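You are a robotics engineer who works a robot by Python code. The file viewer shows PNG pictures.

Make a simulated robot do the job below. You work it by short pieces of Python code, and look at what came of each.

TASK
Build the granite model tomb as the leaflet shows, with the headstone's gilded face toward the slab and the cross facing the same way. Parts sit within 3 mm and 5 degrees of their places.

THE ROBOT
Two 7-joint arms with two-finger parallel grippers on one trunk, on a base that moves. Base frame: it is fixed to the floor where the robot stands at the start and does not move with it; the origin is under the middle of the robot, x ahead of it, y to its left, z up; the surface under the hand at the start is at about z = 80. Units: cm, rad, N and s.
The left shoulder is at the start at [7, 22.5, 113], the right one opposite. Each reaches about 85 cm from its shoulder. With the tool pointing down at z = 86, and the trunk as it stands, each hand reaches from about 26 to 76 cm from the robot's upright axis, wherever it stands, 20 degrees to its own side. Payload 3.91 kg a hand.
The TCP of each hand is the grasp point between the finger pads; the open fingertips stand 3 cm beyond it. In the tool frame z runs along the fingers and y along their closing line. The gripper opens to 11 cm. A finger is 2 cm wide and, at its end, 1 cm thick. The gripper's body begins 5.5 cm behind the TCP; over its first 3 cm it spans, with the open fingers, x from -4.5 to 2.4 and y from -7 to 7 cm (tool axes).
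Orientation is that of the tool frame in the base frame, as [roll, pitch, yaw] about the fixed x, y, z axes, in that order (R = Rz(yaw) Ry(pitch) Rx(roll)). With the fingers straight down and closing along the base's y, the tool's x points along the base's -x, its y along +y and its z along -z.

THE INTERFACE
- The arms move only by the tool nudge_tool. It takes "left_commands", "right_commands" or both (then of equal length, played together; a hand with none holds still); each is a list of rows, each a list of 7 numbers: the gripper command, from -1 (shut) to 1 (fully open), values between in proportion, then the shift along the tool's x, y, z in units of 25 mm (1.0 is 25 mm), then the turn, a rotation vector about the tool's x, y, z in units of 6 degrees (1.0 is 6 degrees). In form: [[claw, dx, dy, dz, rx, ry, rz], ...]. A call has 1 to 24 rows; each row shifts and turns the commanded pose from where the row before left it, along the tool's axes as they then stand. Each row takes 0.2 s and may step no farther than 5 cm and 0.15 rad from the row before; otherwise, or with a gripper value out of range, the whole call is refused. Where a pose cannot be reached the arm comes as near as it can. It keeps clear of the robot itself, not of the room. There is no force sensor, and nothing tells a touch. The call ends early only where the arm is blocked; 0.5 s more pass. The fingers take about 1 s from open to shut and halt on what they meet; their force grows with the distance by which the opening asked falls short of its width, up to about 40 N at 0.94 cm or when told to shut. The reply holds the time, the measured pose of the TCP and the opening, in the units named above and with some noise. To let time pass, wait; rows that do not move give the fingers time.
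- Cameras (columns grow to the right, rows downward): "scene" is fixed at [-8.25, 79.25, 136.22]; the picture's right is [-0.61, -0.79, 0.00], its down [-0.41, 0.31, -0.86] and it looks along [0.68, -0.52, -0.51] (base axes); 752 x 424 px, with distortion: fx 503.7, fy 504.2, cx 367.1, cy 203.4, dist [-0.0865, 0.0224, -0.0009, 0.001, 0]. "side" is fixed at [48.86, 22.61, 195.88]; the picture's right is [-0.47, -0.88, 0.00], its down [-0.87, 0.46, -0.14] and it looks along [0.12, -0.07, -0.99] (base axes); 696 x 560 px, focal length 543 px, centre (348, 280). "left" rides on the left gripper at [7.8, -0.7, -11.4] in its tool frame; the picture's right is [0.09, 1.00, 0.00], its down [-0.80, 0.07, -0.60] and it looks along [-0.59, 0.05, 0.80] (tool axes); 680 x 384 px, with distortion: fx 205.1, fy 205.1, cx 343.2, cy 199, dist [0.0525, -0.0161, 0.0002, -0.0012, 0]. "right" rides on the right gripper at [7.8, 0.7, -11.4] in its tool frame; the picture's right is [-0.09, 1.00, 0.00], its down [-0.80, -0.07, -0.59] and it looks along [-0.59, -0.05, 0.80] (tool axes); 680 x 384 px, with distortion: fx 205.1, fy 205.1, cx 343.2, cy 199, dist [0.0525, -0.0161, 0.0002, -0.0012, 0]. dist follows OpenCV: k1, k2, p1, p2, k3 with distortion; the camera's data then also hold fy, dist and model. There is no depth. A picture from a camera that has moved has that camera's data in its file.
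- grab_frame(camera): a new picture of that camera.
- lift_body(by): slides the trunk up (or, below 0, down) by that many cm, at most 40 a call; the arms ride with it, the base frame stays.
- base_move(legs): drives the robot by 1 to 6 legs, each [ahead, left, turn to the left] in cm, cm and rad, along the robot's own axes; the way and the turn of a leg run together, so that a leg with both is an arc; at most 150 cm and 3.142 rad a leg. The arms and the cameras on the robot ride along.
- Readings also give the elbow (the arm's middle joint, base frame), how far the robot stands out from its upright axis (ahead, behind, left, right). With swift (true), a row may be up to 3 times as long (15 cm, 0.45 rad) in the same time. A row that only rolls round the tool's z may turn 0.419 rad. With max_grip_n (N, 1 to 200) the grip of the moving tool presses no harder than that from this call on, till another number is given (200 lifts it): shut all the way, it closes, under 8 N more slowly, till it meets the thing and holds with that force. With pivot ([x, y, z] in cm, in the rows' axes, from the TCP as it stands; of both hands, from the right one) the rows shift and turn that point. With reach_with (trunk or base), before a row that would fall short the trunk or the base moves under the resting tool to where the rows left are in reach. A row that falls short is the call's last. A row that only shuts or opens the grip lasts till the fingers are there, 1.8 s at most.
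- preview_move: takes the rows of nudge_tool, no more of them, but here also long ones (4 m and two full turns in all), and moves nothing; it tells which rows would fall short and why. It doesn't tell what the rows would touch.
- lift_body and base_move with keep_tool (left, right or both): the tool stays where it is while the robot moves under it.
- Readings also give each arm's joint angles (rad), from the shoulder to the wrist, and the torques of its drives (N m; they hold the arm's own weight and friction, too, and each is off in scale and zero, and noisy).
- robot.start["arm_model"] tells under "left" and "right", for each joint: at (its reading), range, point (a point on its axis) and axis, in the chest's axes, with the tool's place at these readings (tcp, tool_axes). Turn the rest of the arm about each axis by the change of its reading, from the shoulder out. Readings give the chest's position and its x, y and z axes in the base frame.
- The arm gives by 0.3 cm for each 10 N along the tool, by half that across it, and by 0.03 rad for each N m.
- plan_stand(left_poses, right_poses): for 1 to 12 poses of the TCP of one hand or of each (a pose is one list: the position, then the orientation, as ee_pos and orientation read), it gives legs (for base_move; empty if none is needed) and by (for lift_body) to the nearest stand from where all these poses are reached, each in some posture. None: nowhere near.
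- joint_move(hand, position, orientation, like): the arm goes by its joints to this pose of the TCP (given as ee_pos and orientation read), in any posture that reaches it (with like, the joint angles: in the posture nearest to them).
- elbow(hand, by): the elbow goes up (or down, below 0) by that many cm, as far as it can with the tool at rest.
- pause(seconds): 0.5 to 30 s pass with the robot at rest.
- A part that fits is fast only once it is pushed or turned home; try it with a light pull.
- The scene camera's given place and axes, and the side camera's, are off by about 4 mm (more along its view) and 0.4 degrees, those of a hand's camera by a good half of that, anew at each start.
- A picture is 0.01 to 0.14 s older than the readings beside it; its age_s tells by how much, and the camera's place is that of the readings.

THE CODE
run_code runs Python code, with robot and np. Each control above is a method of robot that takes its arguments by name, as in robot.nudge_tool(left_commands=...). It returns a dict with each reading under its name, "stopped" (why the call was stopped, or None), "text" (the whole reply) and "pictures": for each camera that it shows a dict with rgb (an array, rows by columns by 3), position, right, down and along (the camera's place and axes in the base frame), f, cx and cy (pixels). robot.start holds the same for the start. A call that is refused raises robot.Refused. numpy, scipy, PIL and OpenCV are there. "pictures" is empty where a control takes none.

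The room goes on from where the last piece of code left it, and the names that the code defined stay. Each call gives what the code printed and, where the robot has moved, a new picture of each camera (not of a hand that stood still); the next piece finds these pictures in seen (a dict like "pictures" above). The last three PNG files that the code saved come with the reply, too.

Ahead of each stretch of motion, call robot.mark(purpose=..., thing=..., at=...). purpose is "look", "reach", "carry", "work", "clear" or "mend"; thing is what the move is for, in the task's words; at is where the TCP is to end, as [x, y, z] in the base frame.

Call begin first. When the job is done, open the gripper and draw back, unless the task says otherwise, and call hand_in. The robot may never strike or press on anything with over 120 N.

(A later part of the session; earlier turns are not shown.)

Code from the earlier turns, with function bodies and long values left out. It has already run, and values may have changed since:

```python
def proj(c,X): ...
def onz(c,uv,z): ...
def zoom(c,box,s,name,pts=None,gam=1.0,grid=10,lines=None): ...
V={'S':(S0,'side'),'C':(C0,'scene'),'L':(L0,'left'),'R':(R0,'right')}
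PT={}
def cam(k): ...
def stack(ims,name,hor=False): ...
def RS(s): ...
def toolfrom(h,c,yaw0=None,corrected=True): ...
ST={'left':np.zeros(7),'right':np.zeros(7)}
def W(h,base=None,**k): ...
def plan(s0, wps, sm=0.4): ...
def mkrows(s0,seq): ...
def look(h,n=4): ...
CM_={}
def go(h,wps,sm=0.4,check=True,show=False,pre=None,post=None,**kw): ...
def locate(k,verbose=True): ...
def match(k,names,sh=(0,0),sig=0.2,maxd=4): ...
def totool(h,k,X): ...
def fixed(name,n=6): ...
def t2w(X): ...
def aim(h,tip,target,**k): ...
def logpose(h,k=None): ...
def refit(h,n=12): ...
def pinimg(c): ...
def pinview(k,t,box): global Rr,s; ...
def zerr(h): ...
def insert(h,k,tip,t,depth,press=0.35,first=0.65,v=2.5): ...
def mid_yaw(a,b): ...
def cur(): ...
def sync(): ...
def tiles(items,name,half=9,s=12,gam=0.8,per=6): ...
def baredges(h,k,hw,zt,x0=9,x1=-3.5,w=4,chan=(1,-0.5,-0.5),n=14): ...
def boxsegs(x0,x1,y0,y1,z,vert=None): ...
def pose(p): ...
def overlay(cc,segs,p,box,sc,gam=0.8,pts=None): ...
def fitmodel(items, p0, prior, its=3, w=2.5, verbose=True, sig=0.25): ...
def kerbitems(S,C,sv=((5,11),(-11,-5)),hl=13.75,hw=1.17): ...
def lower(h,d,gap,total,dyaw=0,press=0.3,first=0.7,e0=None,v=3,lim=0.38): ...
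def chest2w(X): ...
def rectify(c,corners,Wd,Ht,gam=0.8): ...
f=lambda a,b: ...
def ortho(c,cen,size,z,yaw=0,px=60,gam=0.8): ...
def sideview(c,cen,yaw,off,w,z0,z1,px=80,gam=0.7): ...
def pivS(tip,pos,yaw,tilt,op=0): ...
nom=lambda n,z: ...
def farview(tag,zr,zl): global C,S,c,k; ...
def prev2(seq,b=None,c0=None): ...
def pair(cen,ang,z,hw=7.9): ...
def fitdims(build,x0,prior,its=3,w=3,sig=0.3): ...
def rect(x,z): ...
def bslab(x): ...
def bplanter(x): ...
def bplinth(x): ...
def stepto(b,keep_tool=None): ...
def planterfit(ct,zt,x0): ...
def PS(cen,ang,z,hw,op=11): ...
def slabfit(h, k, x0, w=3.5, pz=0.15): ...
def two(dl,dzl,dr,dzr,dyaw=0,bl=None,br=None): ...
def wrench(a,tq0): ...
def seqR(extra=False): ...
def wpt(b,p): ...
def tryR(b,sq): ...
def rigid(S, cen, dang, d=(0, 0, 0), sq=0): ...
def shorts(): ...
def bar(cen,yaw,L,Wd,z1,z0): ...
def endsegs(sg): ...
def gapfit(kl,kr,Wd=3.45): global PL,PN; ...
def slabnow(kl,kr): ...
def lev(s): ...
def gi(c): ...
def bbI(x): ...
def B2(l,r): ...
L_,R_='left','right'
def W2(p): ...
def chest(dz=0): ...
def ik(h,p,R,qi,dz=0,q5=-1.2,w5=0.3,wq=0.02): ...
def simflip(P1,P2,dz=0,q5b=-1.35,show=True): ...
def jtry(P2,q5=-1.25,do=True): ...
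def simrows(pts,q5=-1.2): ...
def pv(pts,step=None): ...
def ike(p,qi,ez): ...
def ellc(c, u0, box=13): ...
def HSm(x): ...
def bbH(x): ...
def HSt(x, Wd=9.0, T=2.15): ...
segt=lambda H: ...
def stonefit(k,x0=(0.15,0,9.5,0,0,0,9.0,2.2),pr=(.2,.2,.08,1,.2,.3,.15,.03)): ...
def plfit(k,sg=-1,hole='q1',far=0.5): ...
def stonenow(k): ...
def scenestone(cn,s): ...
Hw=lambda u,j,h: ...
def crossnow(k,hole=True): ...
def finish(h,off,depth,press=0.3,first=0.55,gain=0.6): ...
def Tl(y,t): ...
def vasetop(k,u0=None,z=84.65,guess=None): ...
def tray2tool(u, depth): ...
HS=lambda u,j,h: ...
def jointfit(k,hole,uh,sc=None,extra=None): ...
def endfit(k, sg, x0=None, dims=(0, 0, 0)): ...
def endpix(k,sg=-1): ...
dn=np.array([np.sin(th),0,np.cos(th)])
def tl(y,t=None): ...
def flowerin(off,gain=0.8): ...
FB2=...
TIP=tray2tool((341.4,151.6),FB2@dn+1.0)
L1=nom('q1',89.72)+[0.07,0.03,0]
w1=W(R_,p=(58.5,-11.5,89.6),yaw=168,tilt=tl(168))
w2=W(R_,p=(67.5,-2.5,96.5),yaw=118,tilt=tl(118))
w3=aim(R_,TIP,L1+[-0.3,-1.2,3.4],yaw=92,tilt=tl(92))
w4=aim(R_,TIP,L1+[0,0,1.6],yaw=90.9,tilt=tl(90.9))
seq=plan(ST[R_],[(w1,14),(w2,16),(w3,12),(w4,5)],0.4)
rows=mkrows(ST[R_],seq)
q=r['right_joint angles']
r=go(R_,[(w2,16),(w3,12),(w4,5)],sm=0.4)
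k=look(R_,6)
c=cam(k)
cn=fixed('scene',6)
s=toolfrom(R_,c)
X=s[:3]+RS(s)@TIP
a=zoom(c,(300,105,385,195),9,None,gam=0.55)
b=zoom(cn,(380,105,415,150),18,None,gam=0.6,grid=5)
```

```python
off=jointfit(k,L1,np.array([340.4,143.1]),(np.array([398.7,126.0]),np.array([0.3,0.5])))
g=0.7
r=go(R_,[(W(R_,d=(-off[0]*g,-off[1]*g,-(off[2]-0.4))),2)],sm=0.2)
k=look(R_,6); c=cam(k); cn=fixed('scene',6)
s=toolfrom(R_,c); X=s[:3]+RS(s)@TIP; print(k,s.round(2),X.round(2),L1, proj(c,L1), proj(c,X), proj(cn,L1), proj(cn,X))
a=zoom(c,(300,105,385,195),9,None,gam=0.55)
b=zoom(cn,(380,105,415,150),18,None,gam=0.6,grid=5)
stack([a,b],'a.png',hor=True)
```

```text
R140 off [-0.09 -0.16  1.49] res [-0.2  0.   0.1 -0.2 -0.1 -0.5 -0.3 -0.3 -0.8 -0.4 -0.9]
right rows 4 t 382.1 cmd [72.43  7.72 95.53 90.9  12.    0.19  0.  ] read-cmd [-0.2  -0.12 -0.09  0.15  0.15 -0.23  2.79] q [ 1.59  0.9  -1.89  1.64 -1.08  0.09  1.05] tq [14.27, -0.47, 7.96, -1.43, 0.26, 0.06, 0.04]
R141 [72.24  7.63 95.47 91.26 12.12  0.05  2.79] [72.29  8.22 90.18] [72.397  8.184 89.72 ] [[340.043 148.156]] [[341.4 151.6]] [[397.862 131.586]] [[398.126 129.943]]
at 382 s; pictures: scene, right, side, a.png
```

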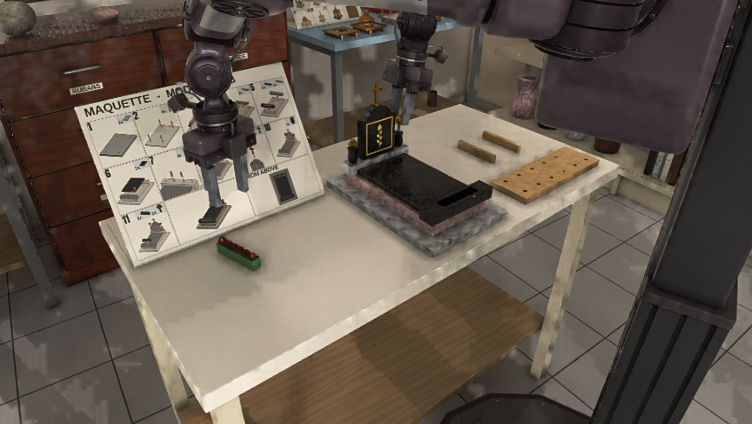

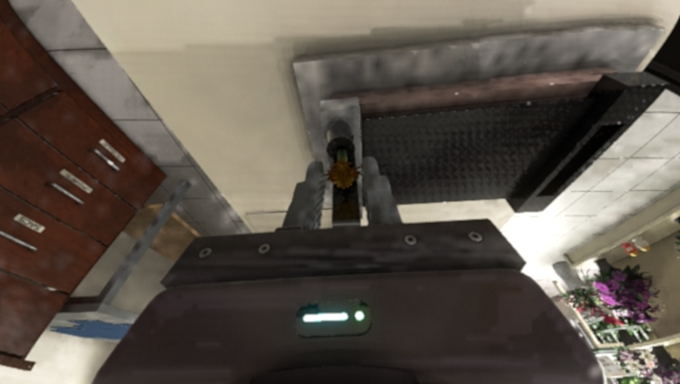

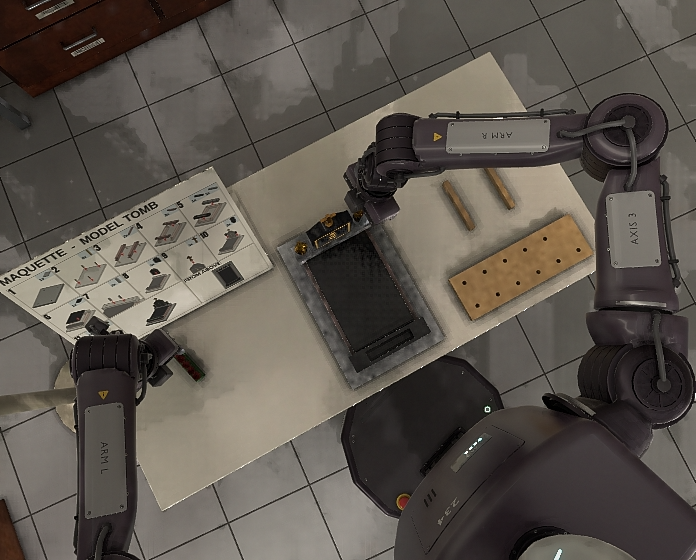

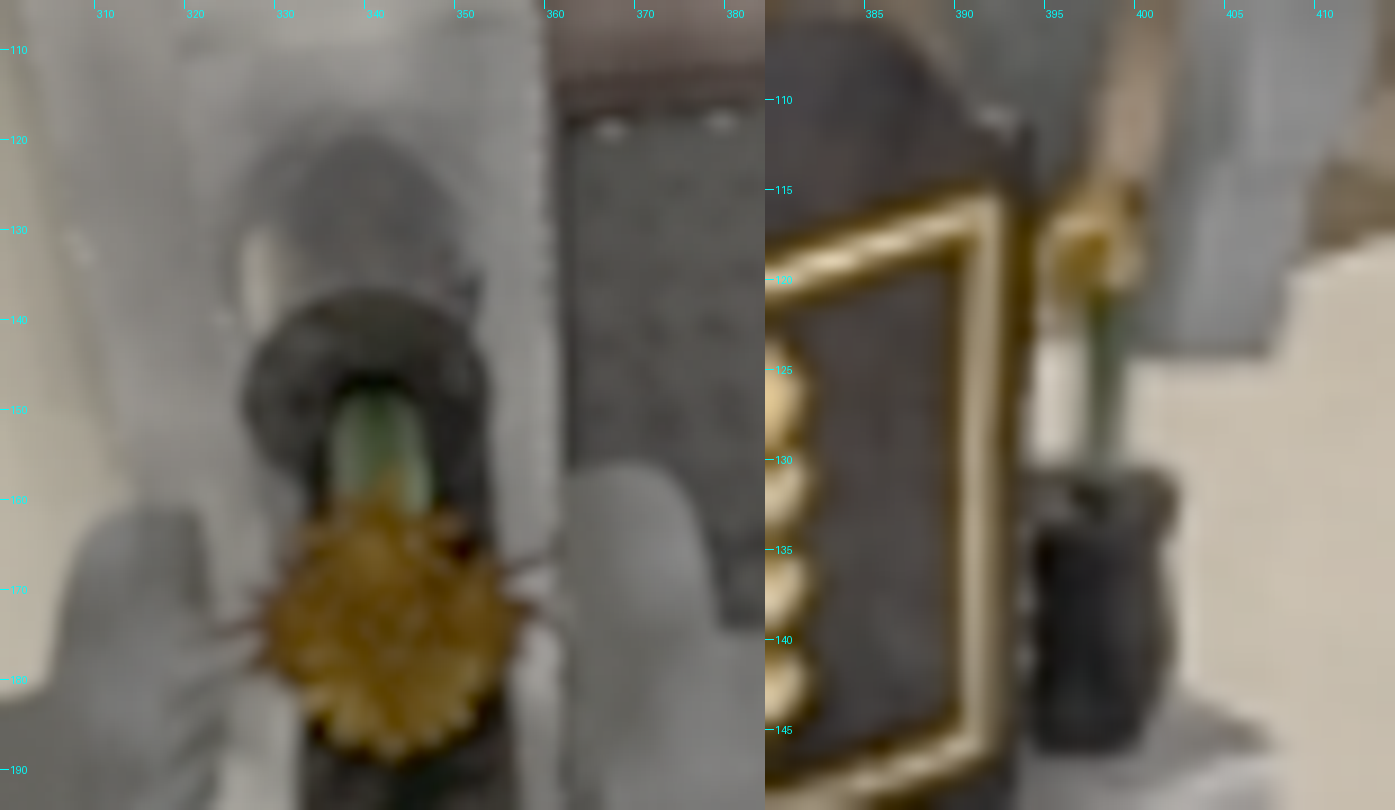

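```python
off=jointfit(k,L1,np.array([340.6,149.5]),(np.array([398.1,130.3]),np.array([0.3,0.8])))
b,e0,dx,e=flowerin(off)
k=look(R_,4); c=cam(k); cn=fixed('scene',4)
a=zoom(c,(300,105,385,195),9,None,gam=0.55)
bb=zoom(cn,(380,105,415,150),18,None,gam=0.6,grid=5)
stack([a,bb],'a.png',hor=True)
```

```text
R141 off [-0.07 -0.06  0.4 ] res [-0.1 -0.1  0.2 -0.1 -0.  -0.3 -0.6 -0.2 -0.2 -0.1 -0.3]
right rows 5 t 383.6 cmd [72.49  7.78 94.63 90.9  12.    0.19  0.  ] read-cmd [-0.13  0.13 -0.    0.16  0.15 -0.11  2.79] q [ 1.57  0.89 -1.89  1.62 -1.06  0.09  1.04] tq [14.59, 0.65, 7.83, -0.91, 0.42, -0.2, -0.03]
entry [0.07 0.2  0.1 ]
at 384 s; pictures: scene, right, side, a.png
```

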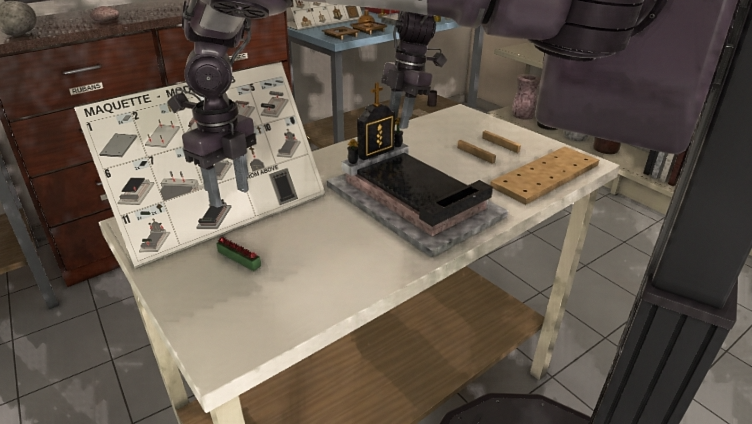

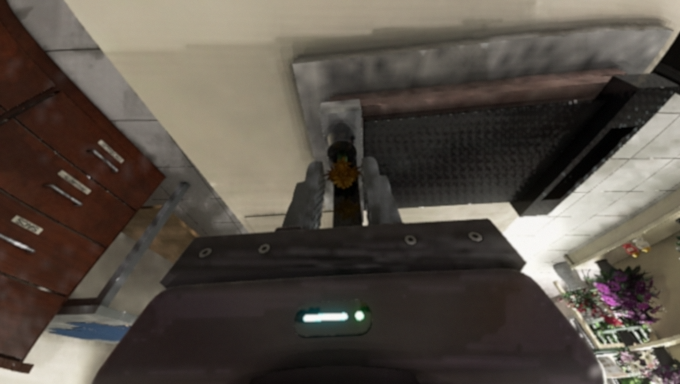

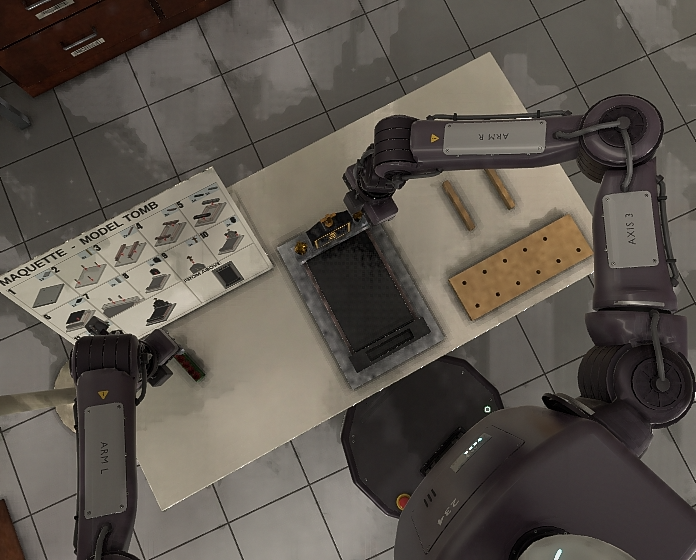

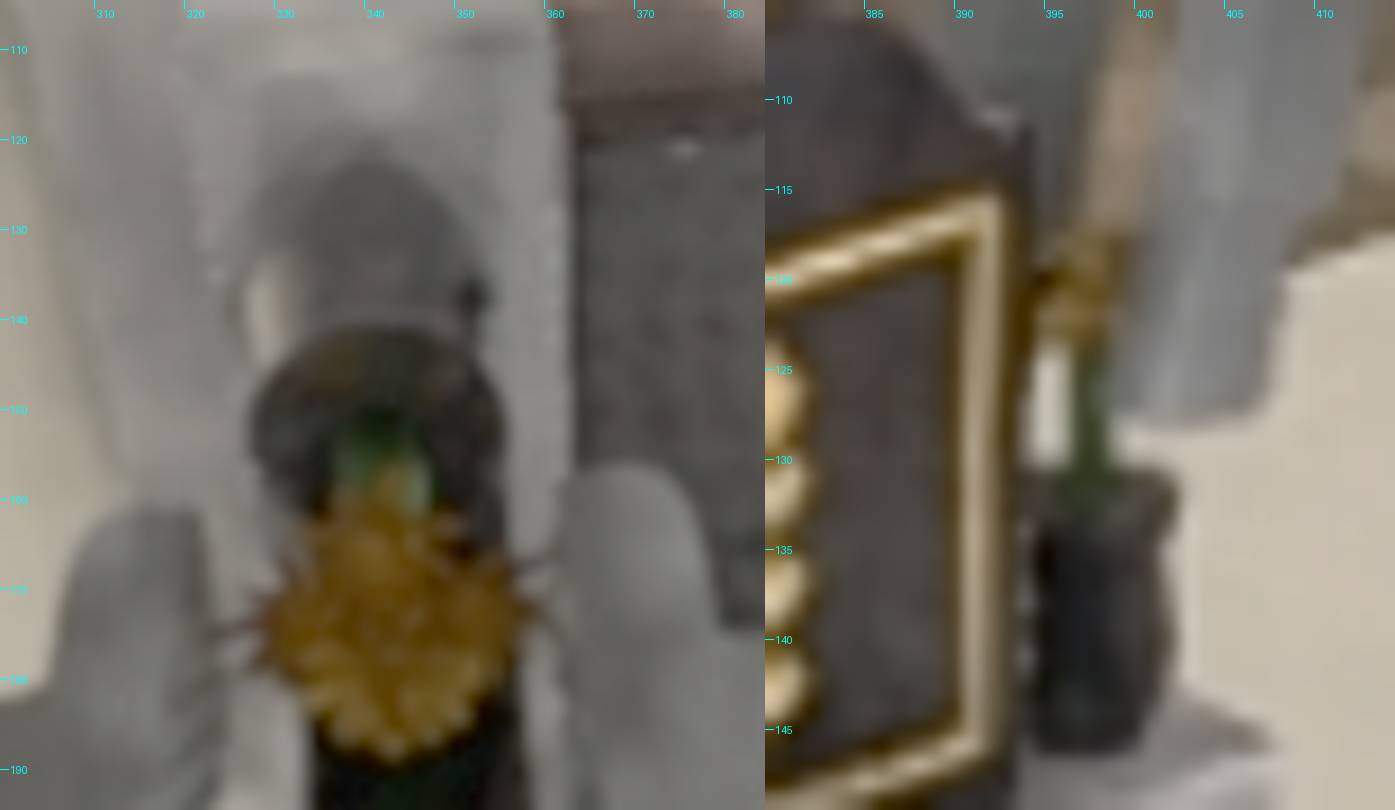

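```python
r=go(R_,[(W(R_,b,d=(dx[0],dx[1]-0.04,-off[2]-1.9-0.25)),2.5)],sm=0.2); print('end',(zerr(R_)-e0).round(2), r['right_opening'])
k=look(R_,4); c=cam(k); cn=fixed('scene',4)
a=zoom(c,(300,105,385,195),9,None,gam=0.55)
bb=zoom(cn,(380,105,415,150),18,None,gam=0.6,grid=5)
stack([a,bb],'a.png',hor=True)
```

```text
right rows 5 t 384.7 cmd [72.49  7.74 92.98 90.9  12.    0.19  0.  ] read-cmd [-0.21 -0.03  0.32  0.2   0.15 -0.27  2.79] q [ 1.54  0.88 -1.9   1.6  -1.03  0.07  1.02] tq [10.91, 0.63, 5.6, -0.85, 0.13, -0.12, -0.05]
end [0.06 0.08 0.32] 2.79
at 385 s; pictures: scene, right, side, a.png
```

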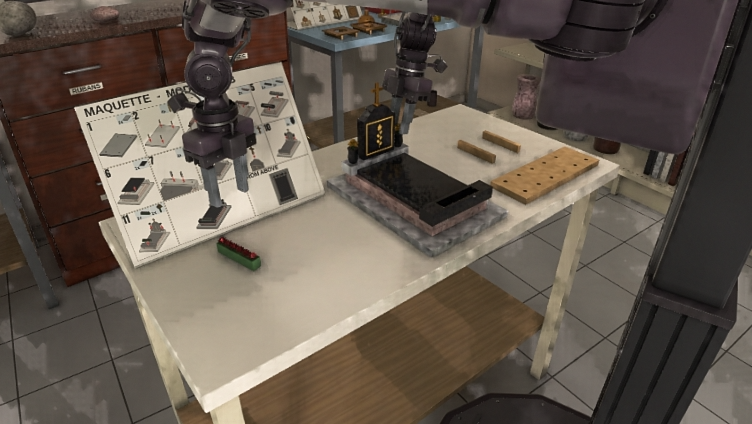

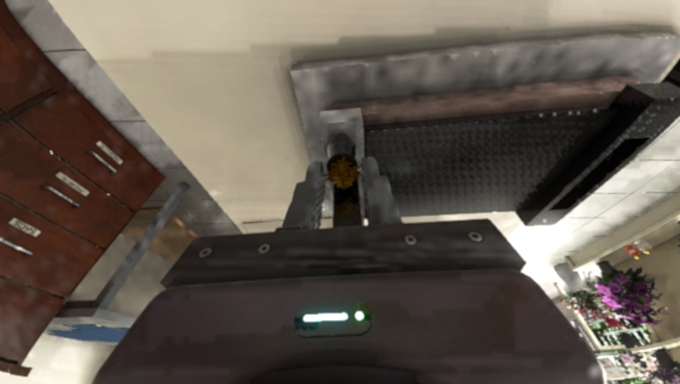

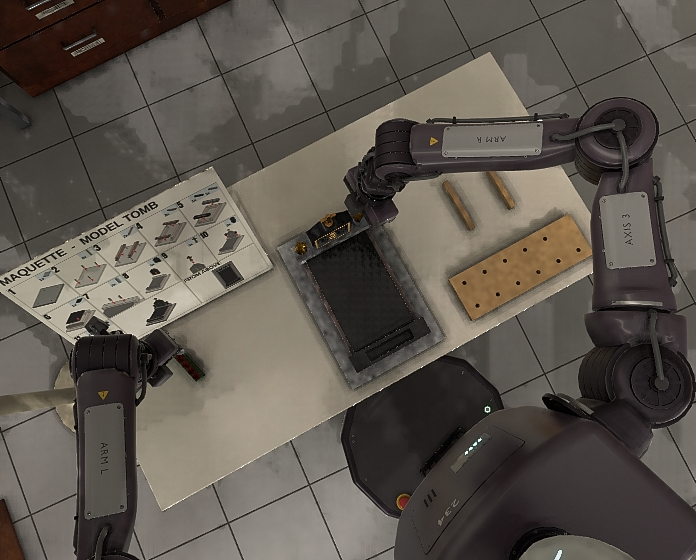

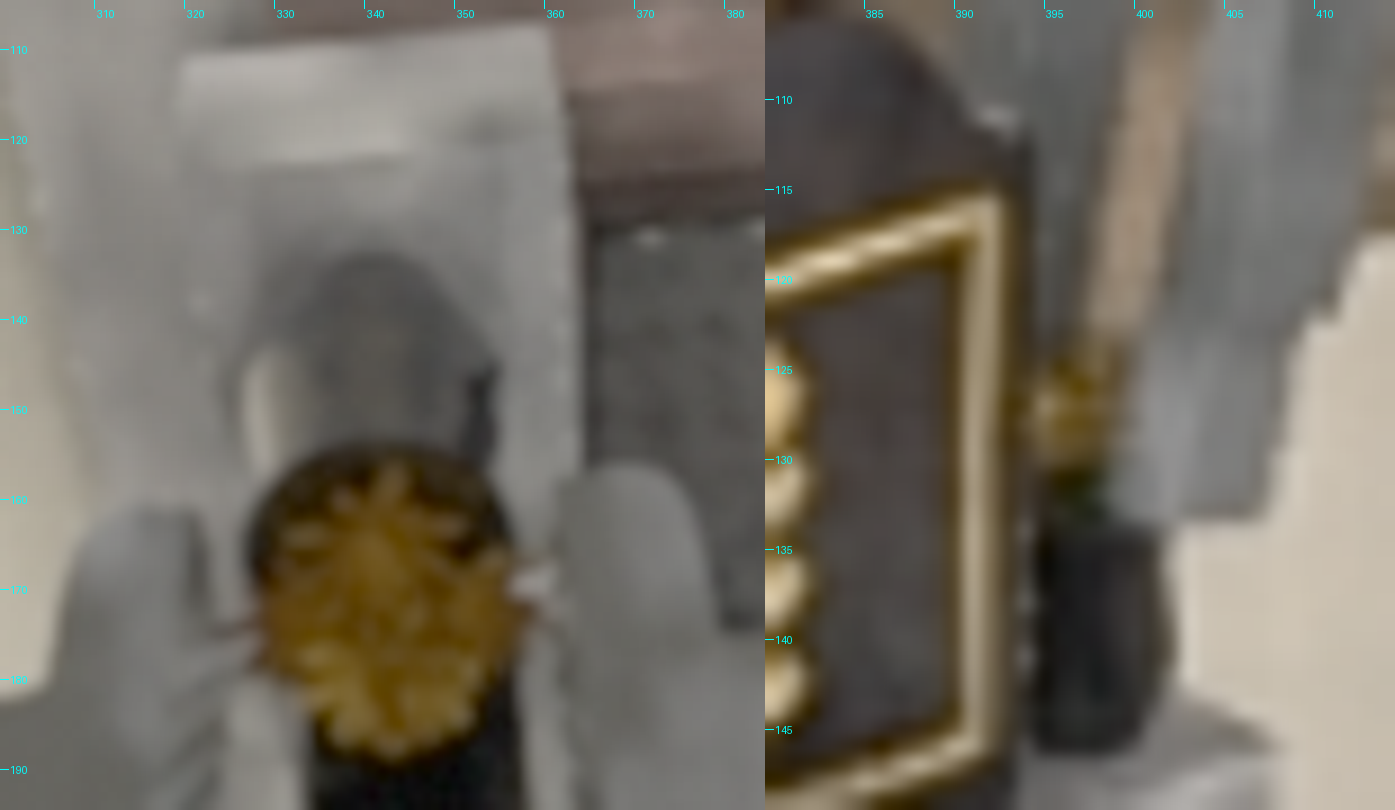

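```python
robot.mark(purpose='clear',thing='yellow flower',at=[67,-6,103])
r=go(R_,[(W(R_,d=(0,-0.04,0.28)),2)],sm=0.2,post=4.5)
print(r['right_opening'])
zt=RS(ST[R_])[:,2]
w1=W(R_,d=-4.6*zt,op=4.5); w2=W(R_,p=(67,-6,102),yaw=100,tilt=tl(100,6),op=4.5)
r=go(R_,[(w1,8),(w2,14)],sm=0.4)
cn=fixed('scene',6); sd=fixed('side',6)
a=zoom(cn,(335,75,420,175),8,None,gam=0.7)
bb=zoom(sd,(275,190,385,280),8,None,gam=0.7)
stack([a,bb],'a.png',hor=True)
```

```text
right rows 3 t 385.8 cmd [72.49  7.7  93.26 90.9  12.    0.19  4.5 ] read-cmd [-0.08 -0.26 -0.13 -0.11  0.2  -0.05 -0.01] q [ 1.54  0.89 -1.9   1.6  -1.03  0.08  1.03] tq [14.63, 0.17, 7.77, -1.42, 0.31, -0.01, 0.03]
4.49
right rows 11 t 388.5 cmd [ 67.    -6.   102.   100.     5.91   1.04   4.5 ] read-cmd [-0.19  0.02 -0.08  0.02 -0.1   0.02 -0.01] q [ 1.82  1.32 -1.91  1.94 -1.38  0.09  0.77] tq [9.18, -2.18, 7.22, -1.29, 0.25, -0.13, -0.02]
at 388 s; pictures: scene, right, side, a.png
```

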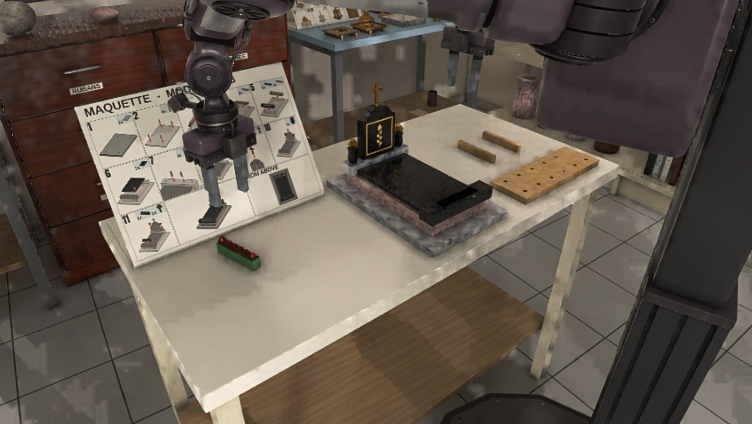

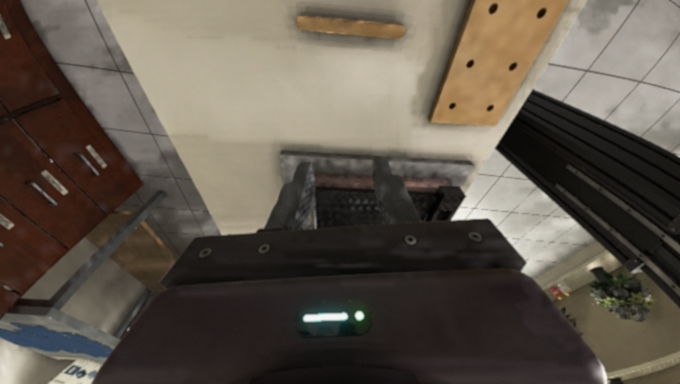

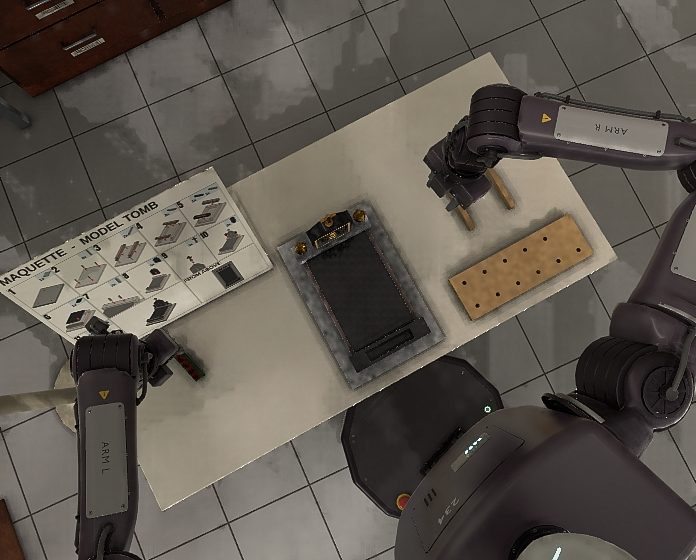

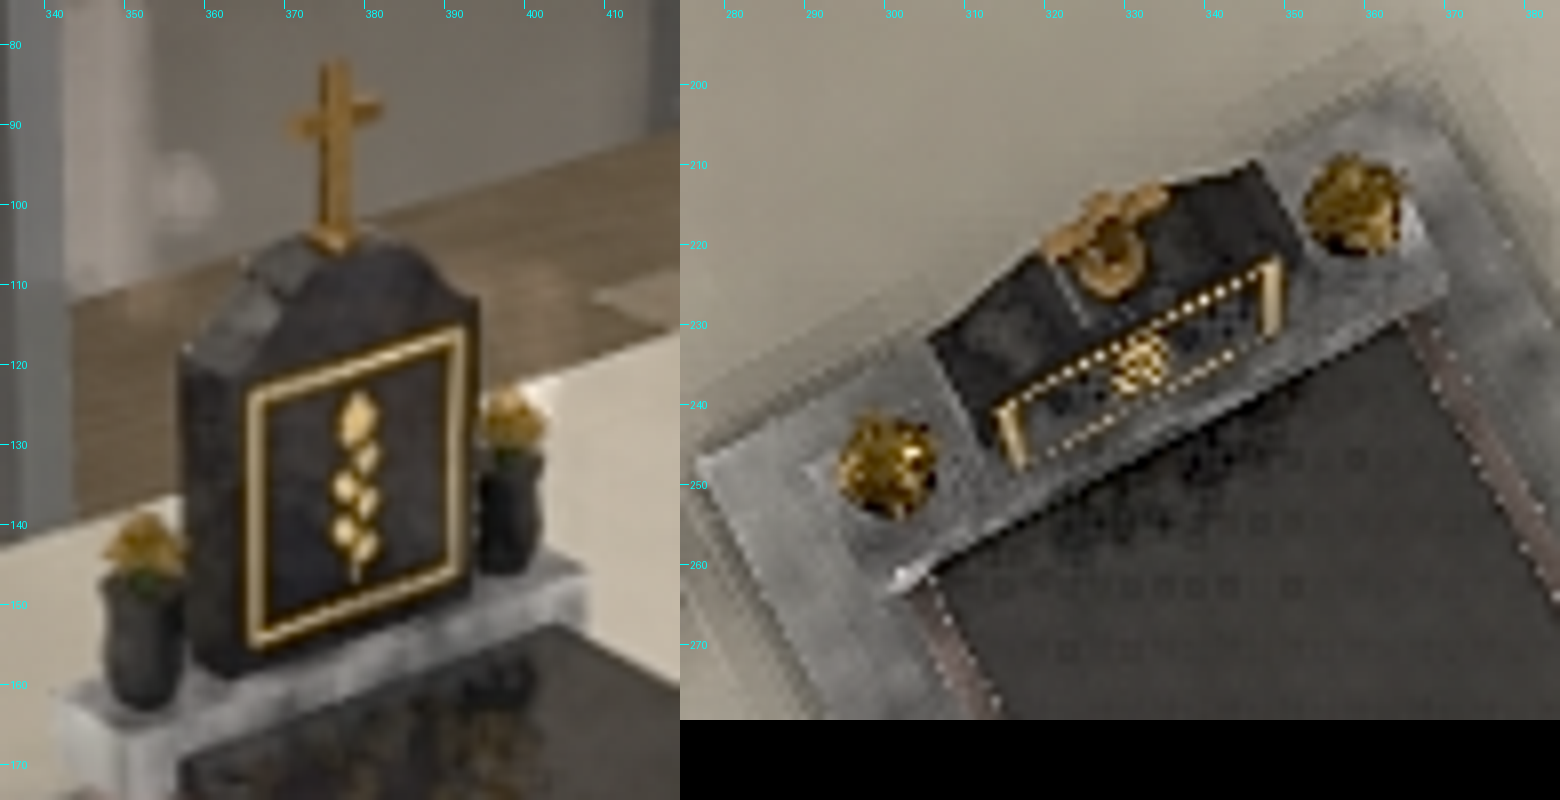

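```python
kL=look(L_,8); c=cam(kL); cn=fixed('scene',10); sd=fixed('side',10)
print(kL,toolfrom(L_,c).round(2))
zoom(c,(0,0,680,384),2,'a.png',grid=50)
a=zoom(cn,(205,225,275,280),11,None,gam=0.7,grid=5)
bb=zoom(cn,(410,170,500,235),9,None,gam=0.45,grid=5)
stack([a,bb],'b.png',hor=True)
a=zoom(sd,(160,335,220,395),11,None,gam=0.6,grid=5)
bb=zoom(sd,(340,305,440,380),9,None,gam=0.45,grid=5)
stack([a,bb],'c.png',hor=True)
```

```text
L144 [  63.85   53.45   96.07 -163.29   -0.12    0.39    4.99]
at 388 s; pictures: a.png, b.png, c.png
```

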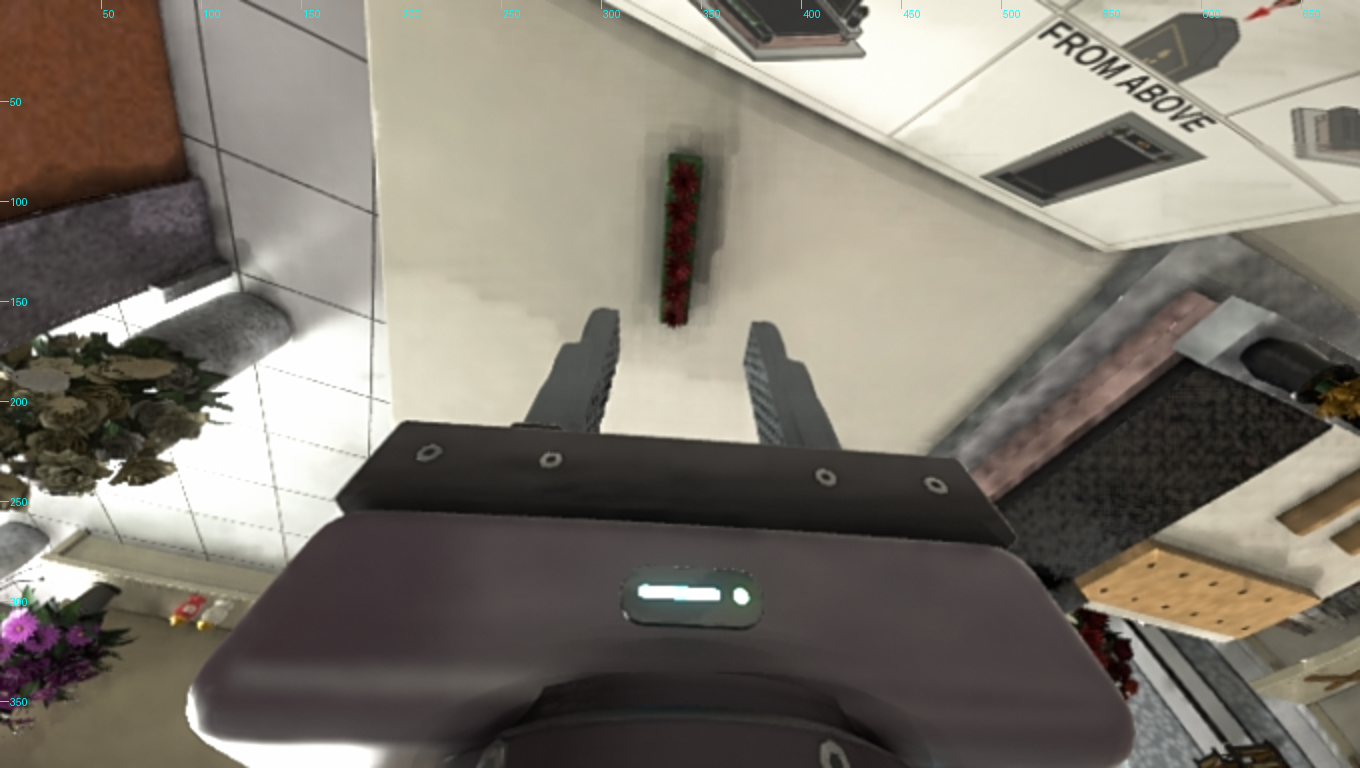

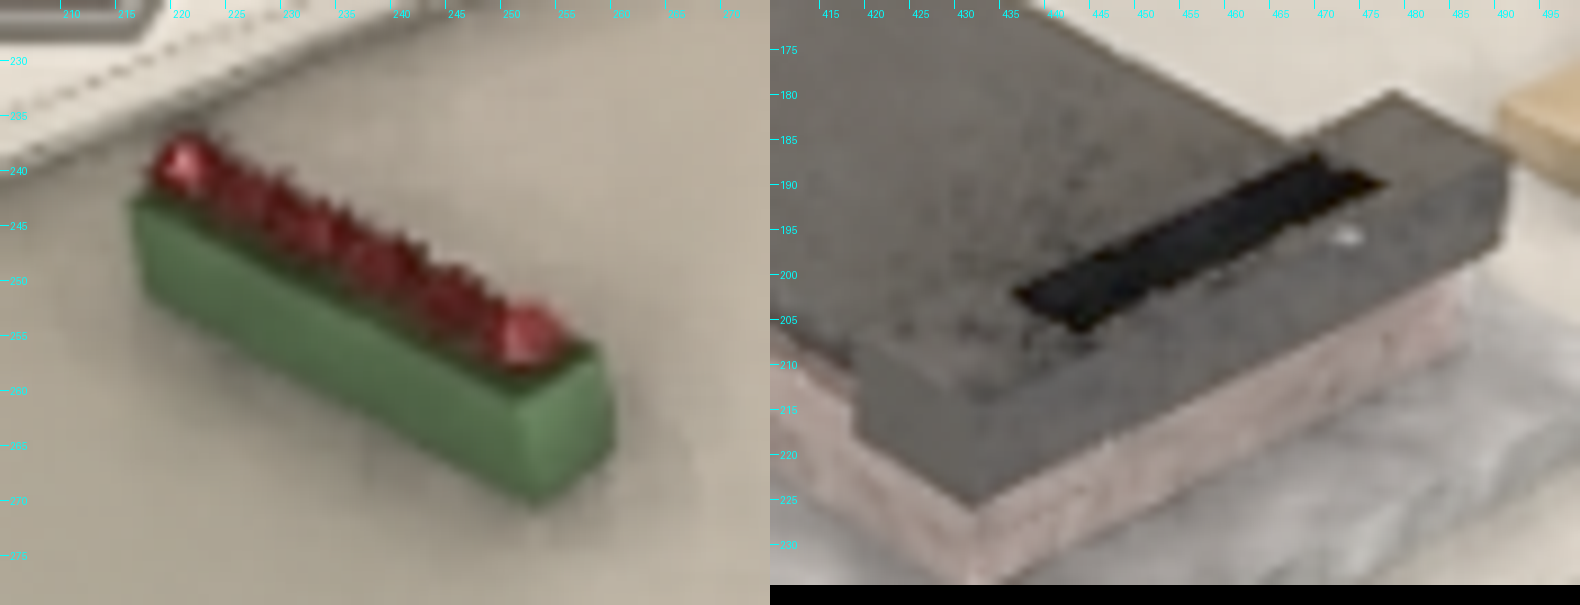

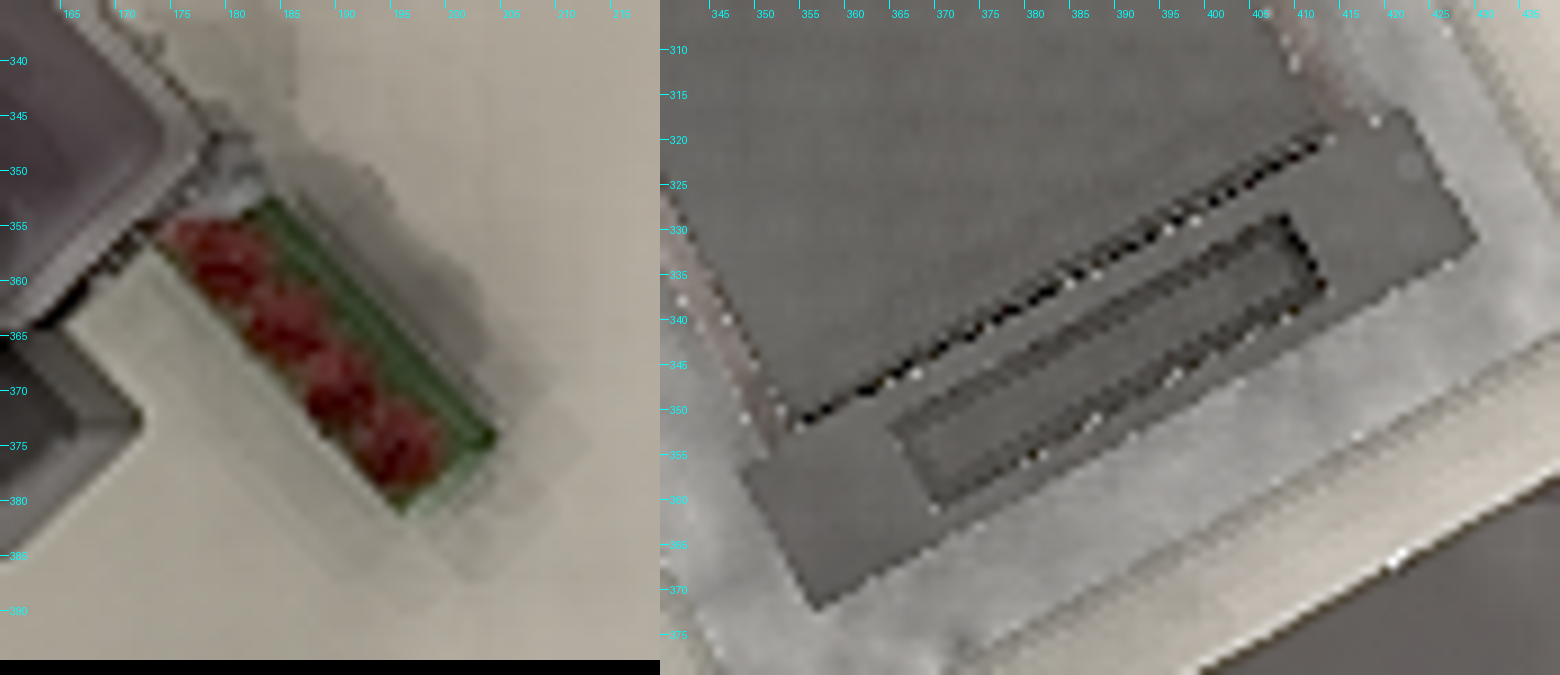

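```python
print([ (k,CM_[k][:4].round(0).tolist()) for k in V if V[k][1]=='left' and k in CM_])
import os; print([f for f in os.listdir('.') if f.endswith('png')])
a=zoom(c,(335,0,445,40),10,None,gam=0.7)
bb=zoom(cn,(115,195,245,262),10,None,gam=0.7)
stack([a,bb],'a.png')
```

```text
[('L17', [50.0, 44.0, 122.0, 22.0]), ('L23', [48.0, 45.0, 122.0, 22.0]), ('L24', [56.0, 65.0, 83.0, 1.0]), ('L25', [59.0, 21.0, 89.0, 1.0]), ('L26', [60.0, 21.0, 85.0, 1.0]), ('L27', [60.0, 42.0, 93.0, -106.0]), ('L45', [60.0, 42.0, 93.0, -106.0]), ('L47', [61.0, 40.0, 83.0, -106.0]), ('L48', [61.0, 40.0, 83.0, -106.0]), ('L49', [72.0, 15.0, 89.0, -89.0]), ('L50', [72.0, 15.0, 87.0, -89.0]), ('L51', [44.0, 43.0, 87.0, -89.0]), ('L52', [44.0, 43.0, 83.0, -90.0]), ('L53', [47.0, 15.0, 89.0, -89.0]), ('L54', [47.0, 14.0, 87.0, -90.0]), ('L55', [58.0, -18.0, 89.0, 1.0]), ('L57', [59.0, -18.0, 86.0, 1.0]), ('L59', [60.0, -18.0, 87.0, 1.0]), ('L61', [60.0, -18.0, 92.0, 1.0]), ('L63', [59.0, -6.0, 92.0, -90.0]), ('L65', [59.0, 22.0, 92.0, -89.0]), ('L67', [60.0, 22.0, 91.0, -90.0]), ('L69', [60.0, 22.0, 88.0, -90.0]), ('L71', [60.0, 25.0, 92.0, -90.0]), ('L74', [64.0, 54.0, 90.0, -163.0]), ('L122', [64.0, 54.0, 96.0, -163.0]), ('L144', [64.0, 53.0, 96.0, -163.0])]
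['a.png', 'c.png', 'scene.png', 'side.png', 'b.png']
at 388 s; pictures: a.png
```

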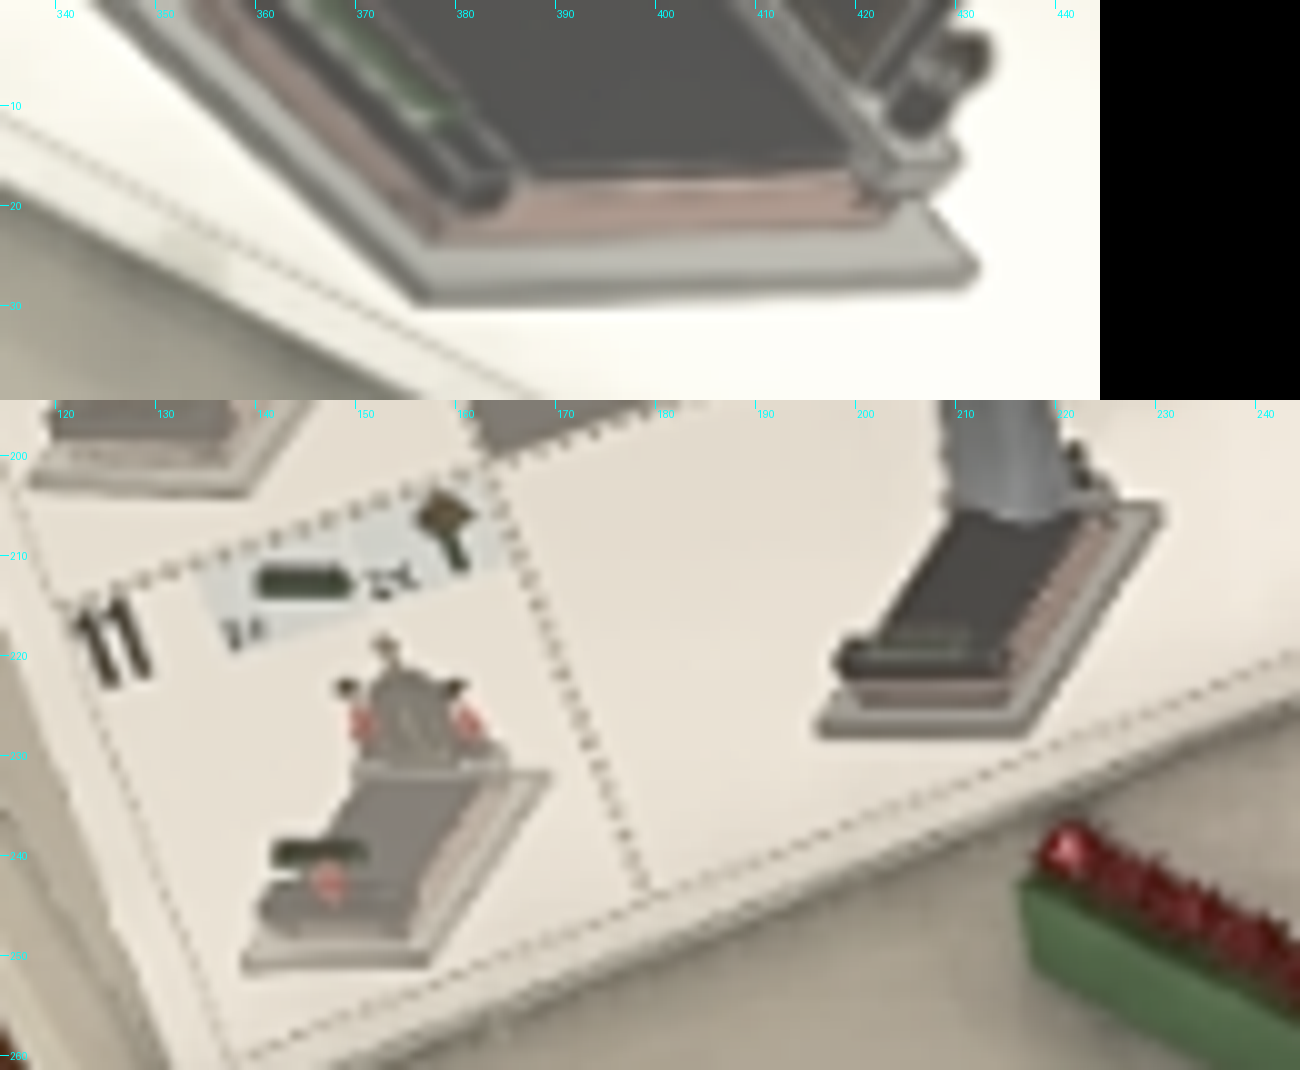

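```python
ims=[zoom(V[k][0],(270,50,420,260),4,None,gam=0.4) for k in ('L51','L52','L53')]
stack(ims,'a.png',hor=True)
zoom(V['L74'][0],(200,0,680,200),3,'b.png',gam=0.8,grid=20)
zoom(V['L27'][0],(0,0,680,384),2,'c.png',gam=0.6,grid=50)
```

```text
at 388 s; pictures: a.png, b.png, c.png
```

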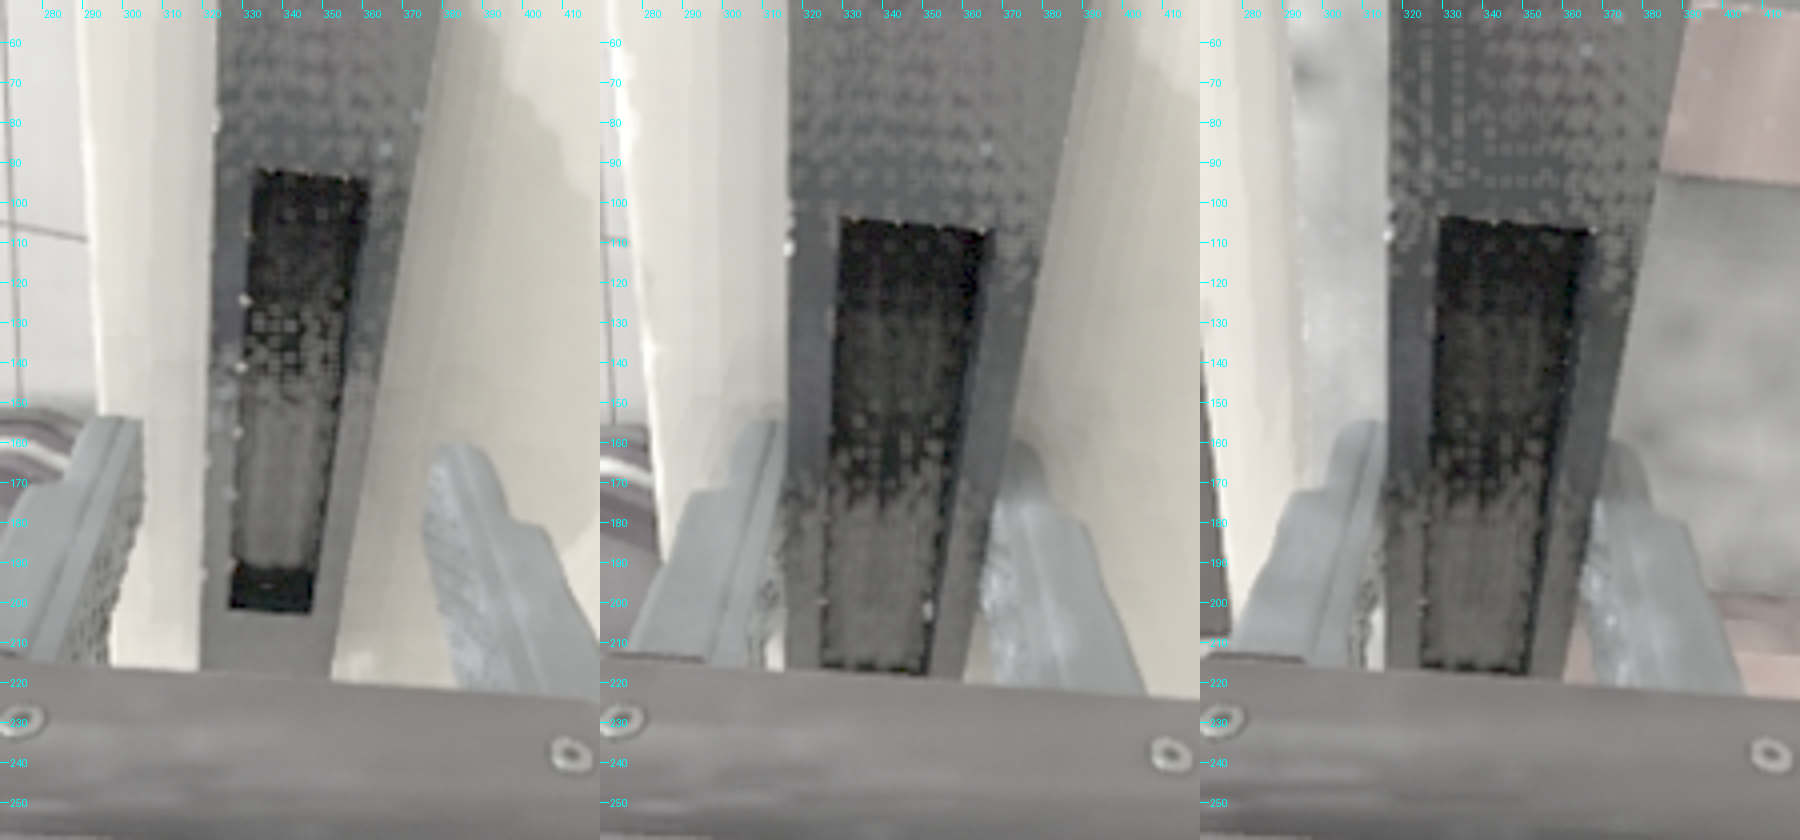

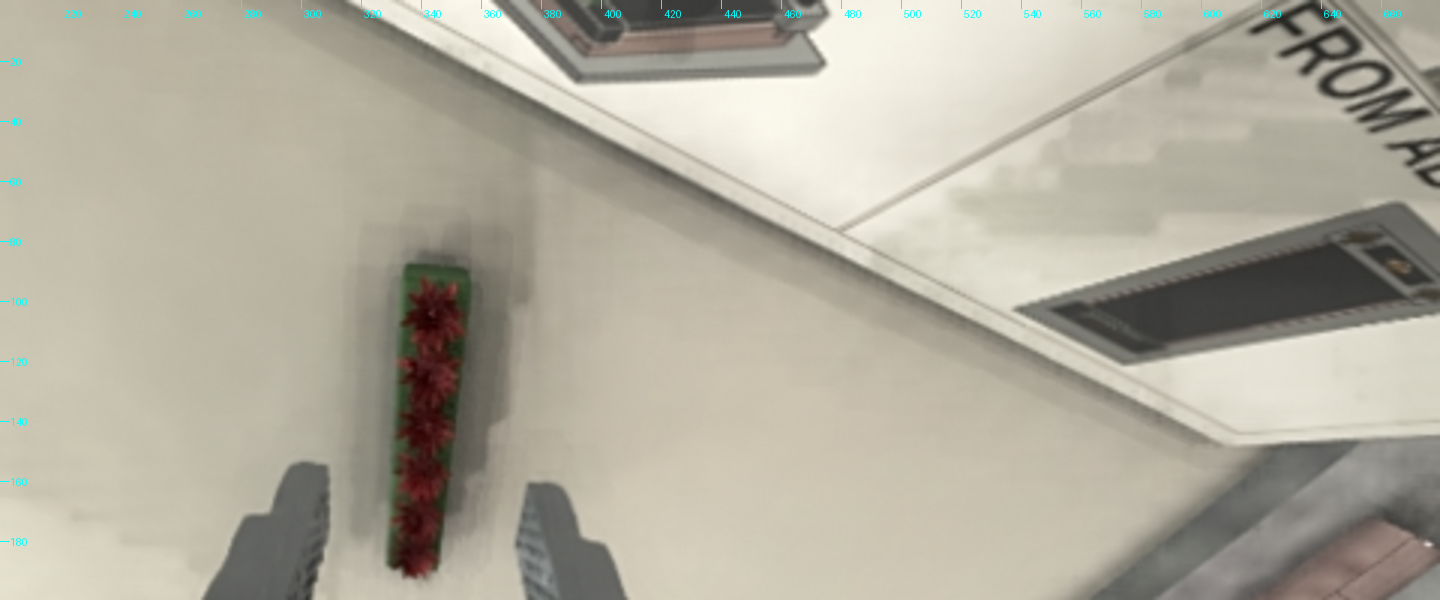

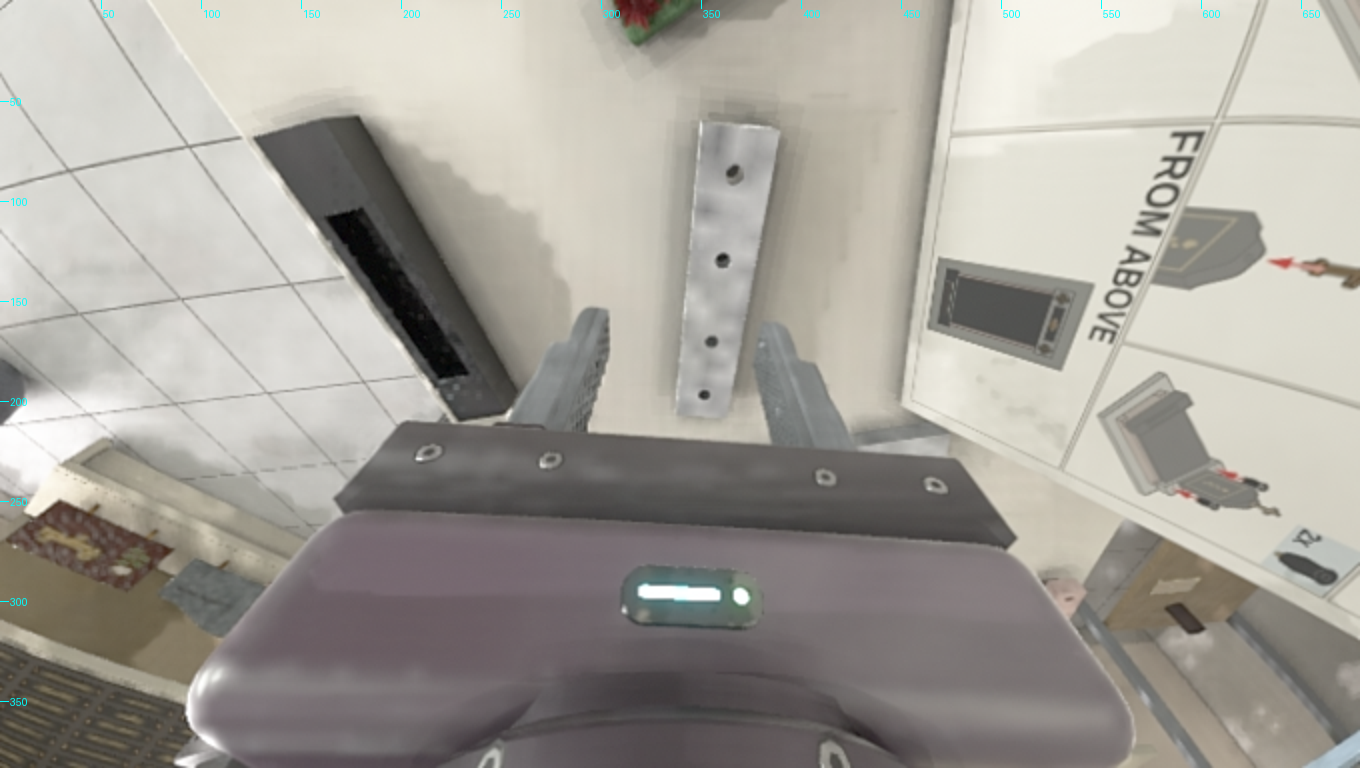

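```python
c1=cam('L51'); P=np.ravel(onz(c1,np.array([[337,202.3]]),82.25)); print(P)
for d in (1.0,1.2,1.4,1.5,1.6,1.8,2.0): print(d,proj(c1,P-[0,0,d]))
print(np.ravel(onz(c1,np.array([[347,93.0]]),82.25)))
for u in ([333,91.7],[361.5,94.5],[326.3,201.7],[347.5,202.8]): print(np.ravel(onz(c1,np.array([u]),82.25)))
c=cam(kL)
IB=bar((63.76,53.7),16.9,9.65,1.85,81.9,79.66)
def wire(B): 
    E=[]
    for k_ in (0,1):
        E+=[(B(-1,-1,k_),B(1,-1,k_)),(B(-1,1,k_),B(1,1,k_)),(B(-1,-1,k_),B(-1,1,k_)),(B(1,-1,k_),B(1,1,k_))]
    return E
crn=lambda B:np.array([B(i,j,k_) for i in(-1,1) for j in(-1,1) for k_ in(0,1)])
a=zoom(c,(315,65,365,170),8,None,gam=0.7,pts=proj(c,crn(IB)))
bb=zoom(cn,(205,225,275,280),11,None,gam=0.7,grid=5,pts=proj(cn,crn(IB)))
c7=cam('L74'); d_=zoom(c7,(315,80,370,200),7,None,gam=0.7,pts=proj(c7,crn(IB)))
stack([a,d_,bb],'a.png',hor=True)
```

```text
[43.915 38.082 82.25 ]
1.0 [[337.229 196.462]]
1.2 [[337.273 195.347]]
1.4 [[337.316 194.248]]
1.5 [[337.337 193.704]]
1.6 [[337.358 193.165]]
1.8 [[337.4   192.098]]
2.0 [[337.441 191.046]]
[43.736 47.913 82.25 ]
[42.741 47.884 82.25 ]
[44.776 47.932 82.25 ]
[42.844 38.041 82.25 ]
[44.971 38.134 82.25 ]
at 388 s; pictures: a.png
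```

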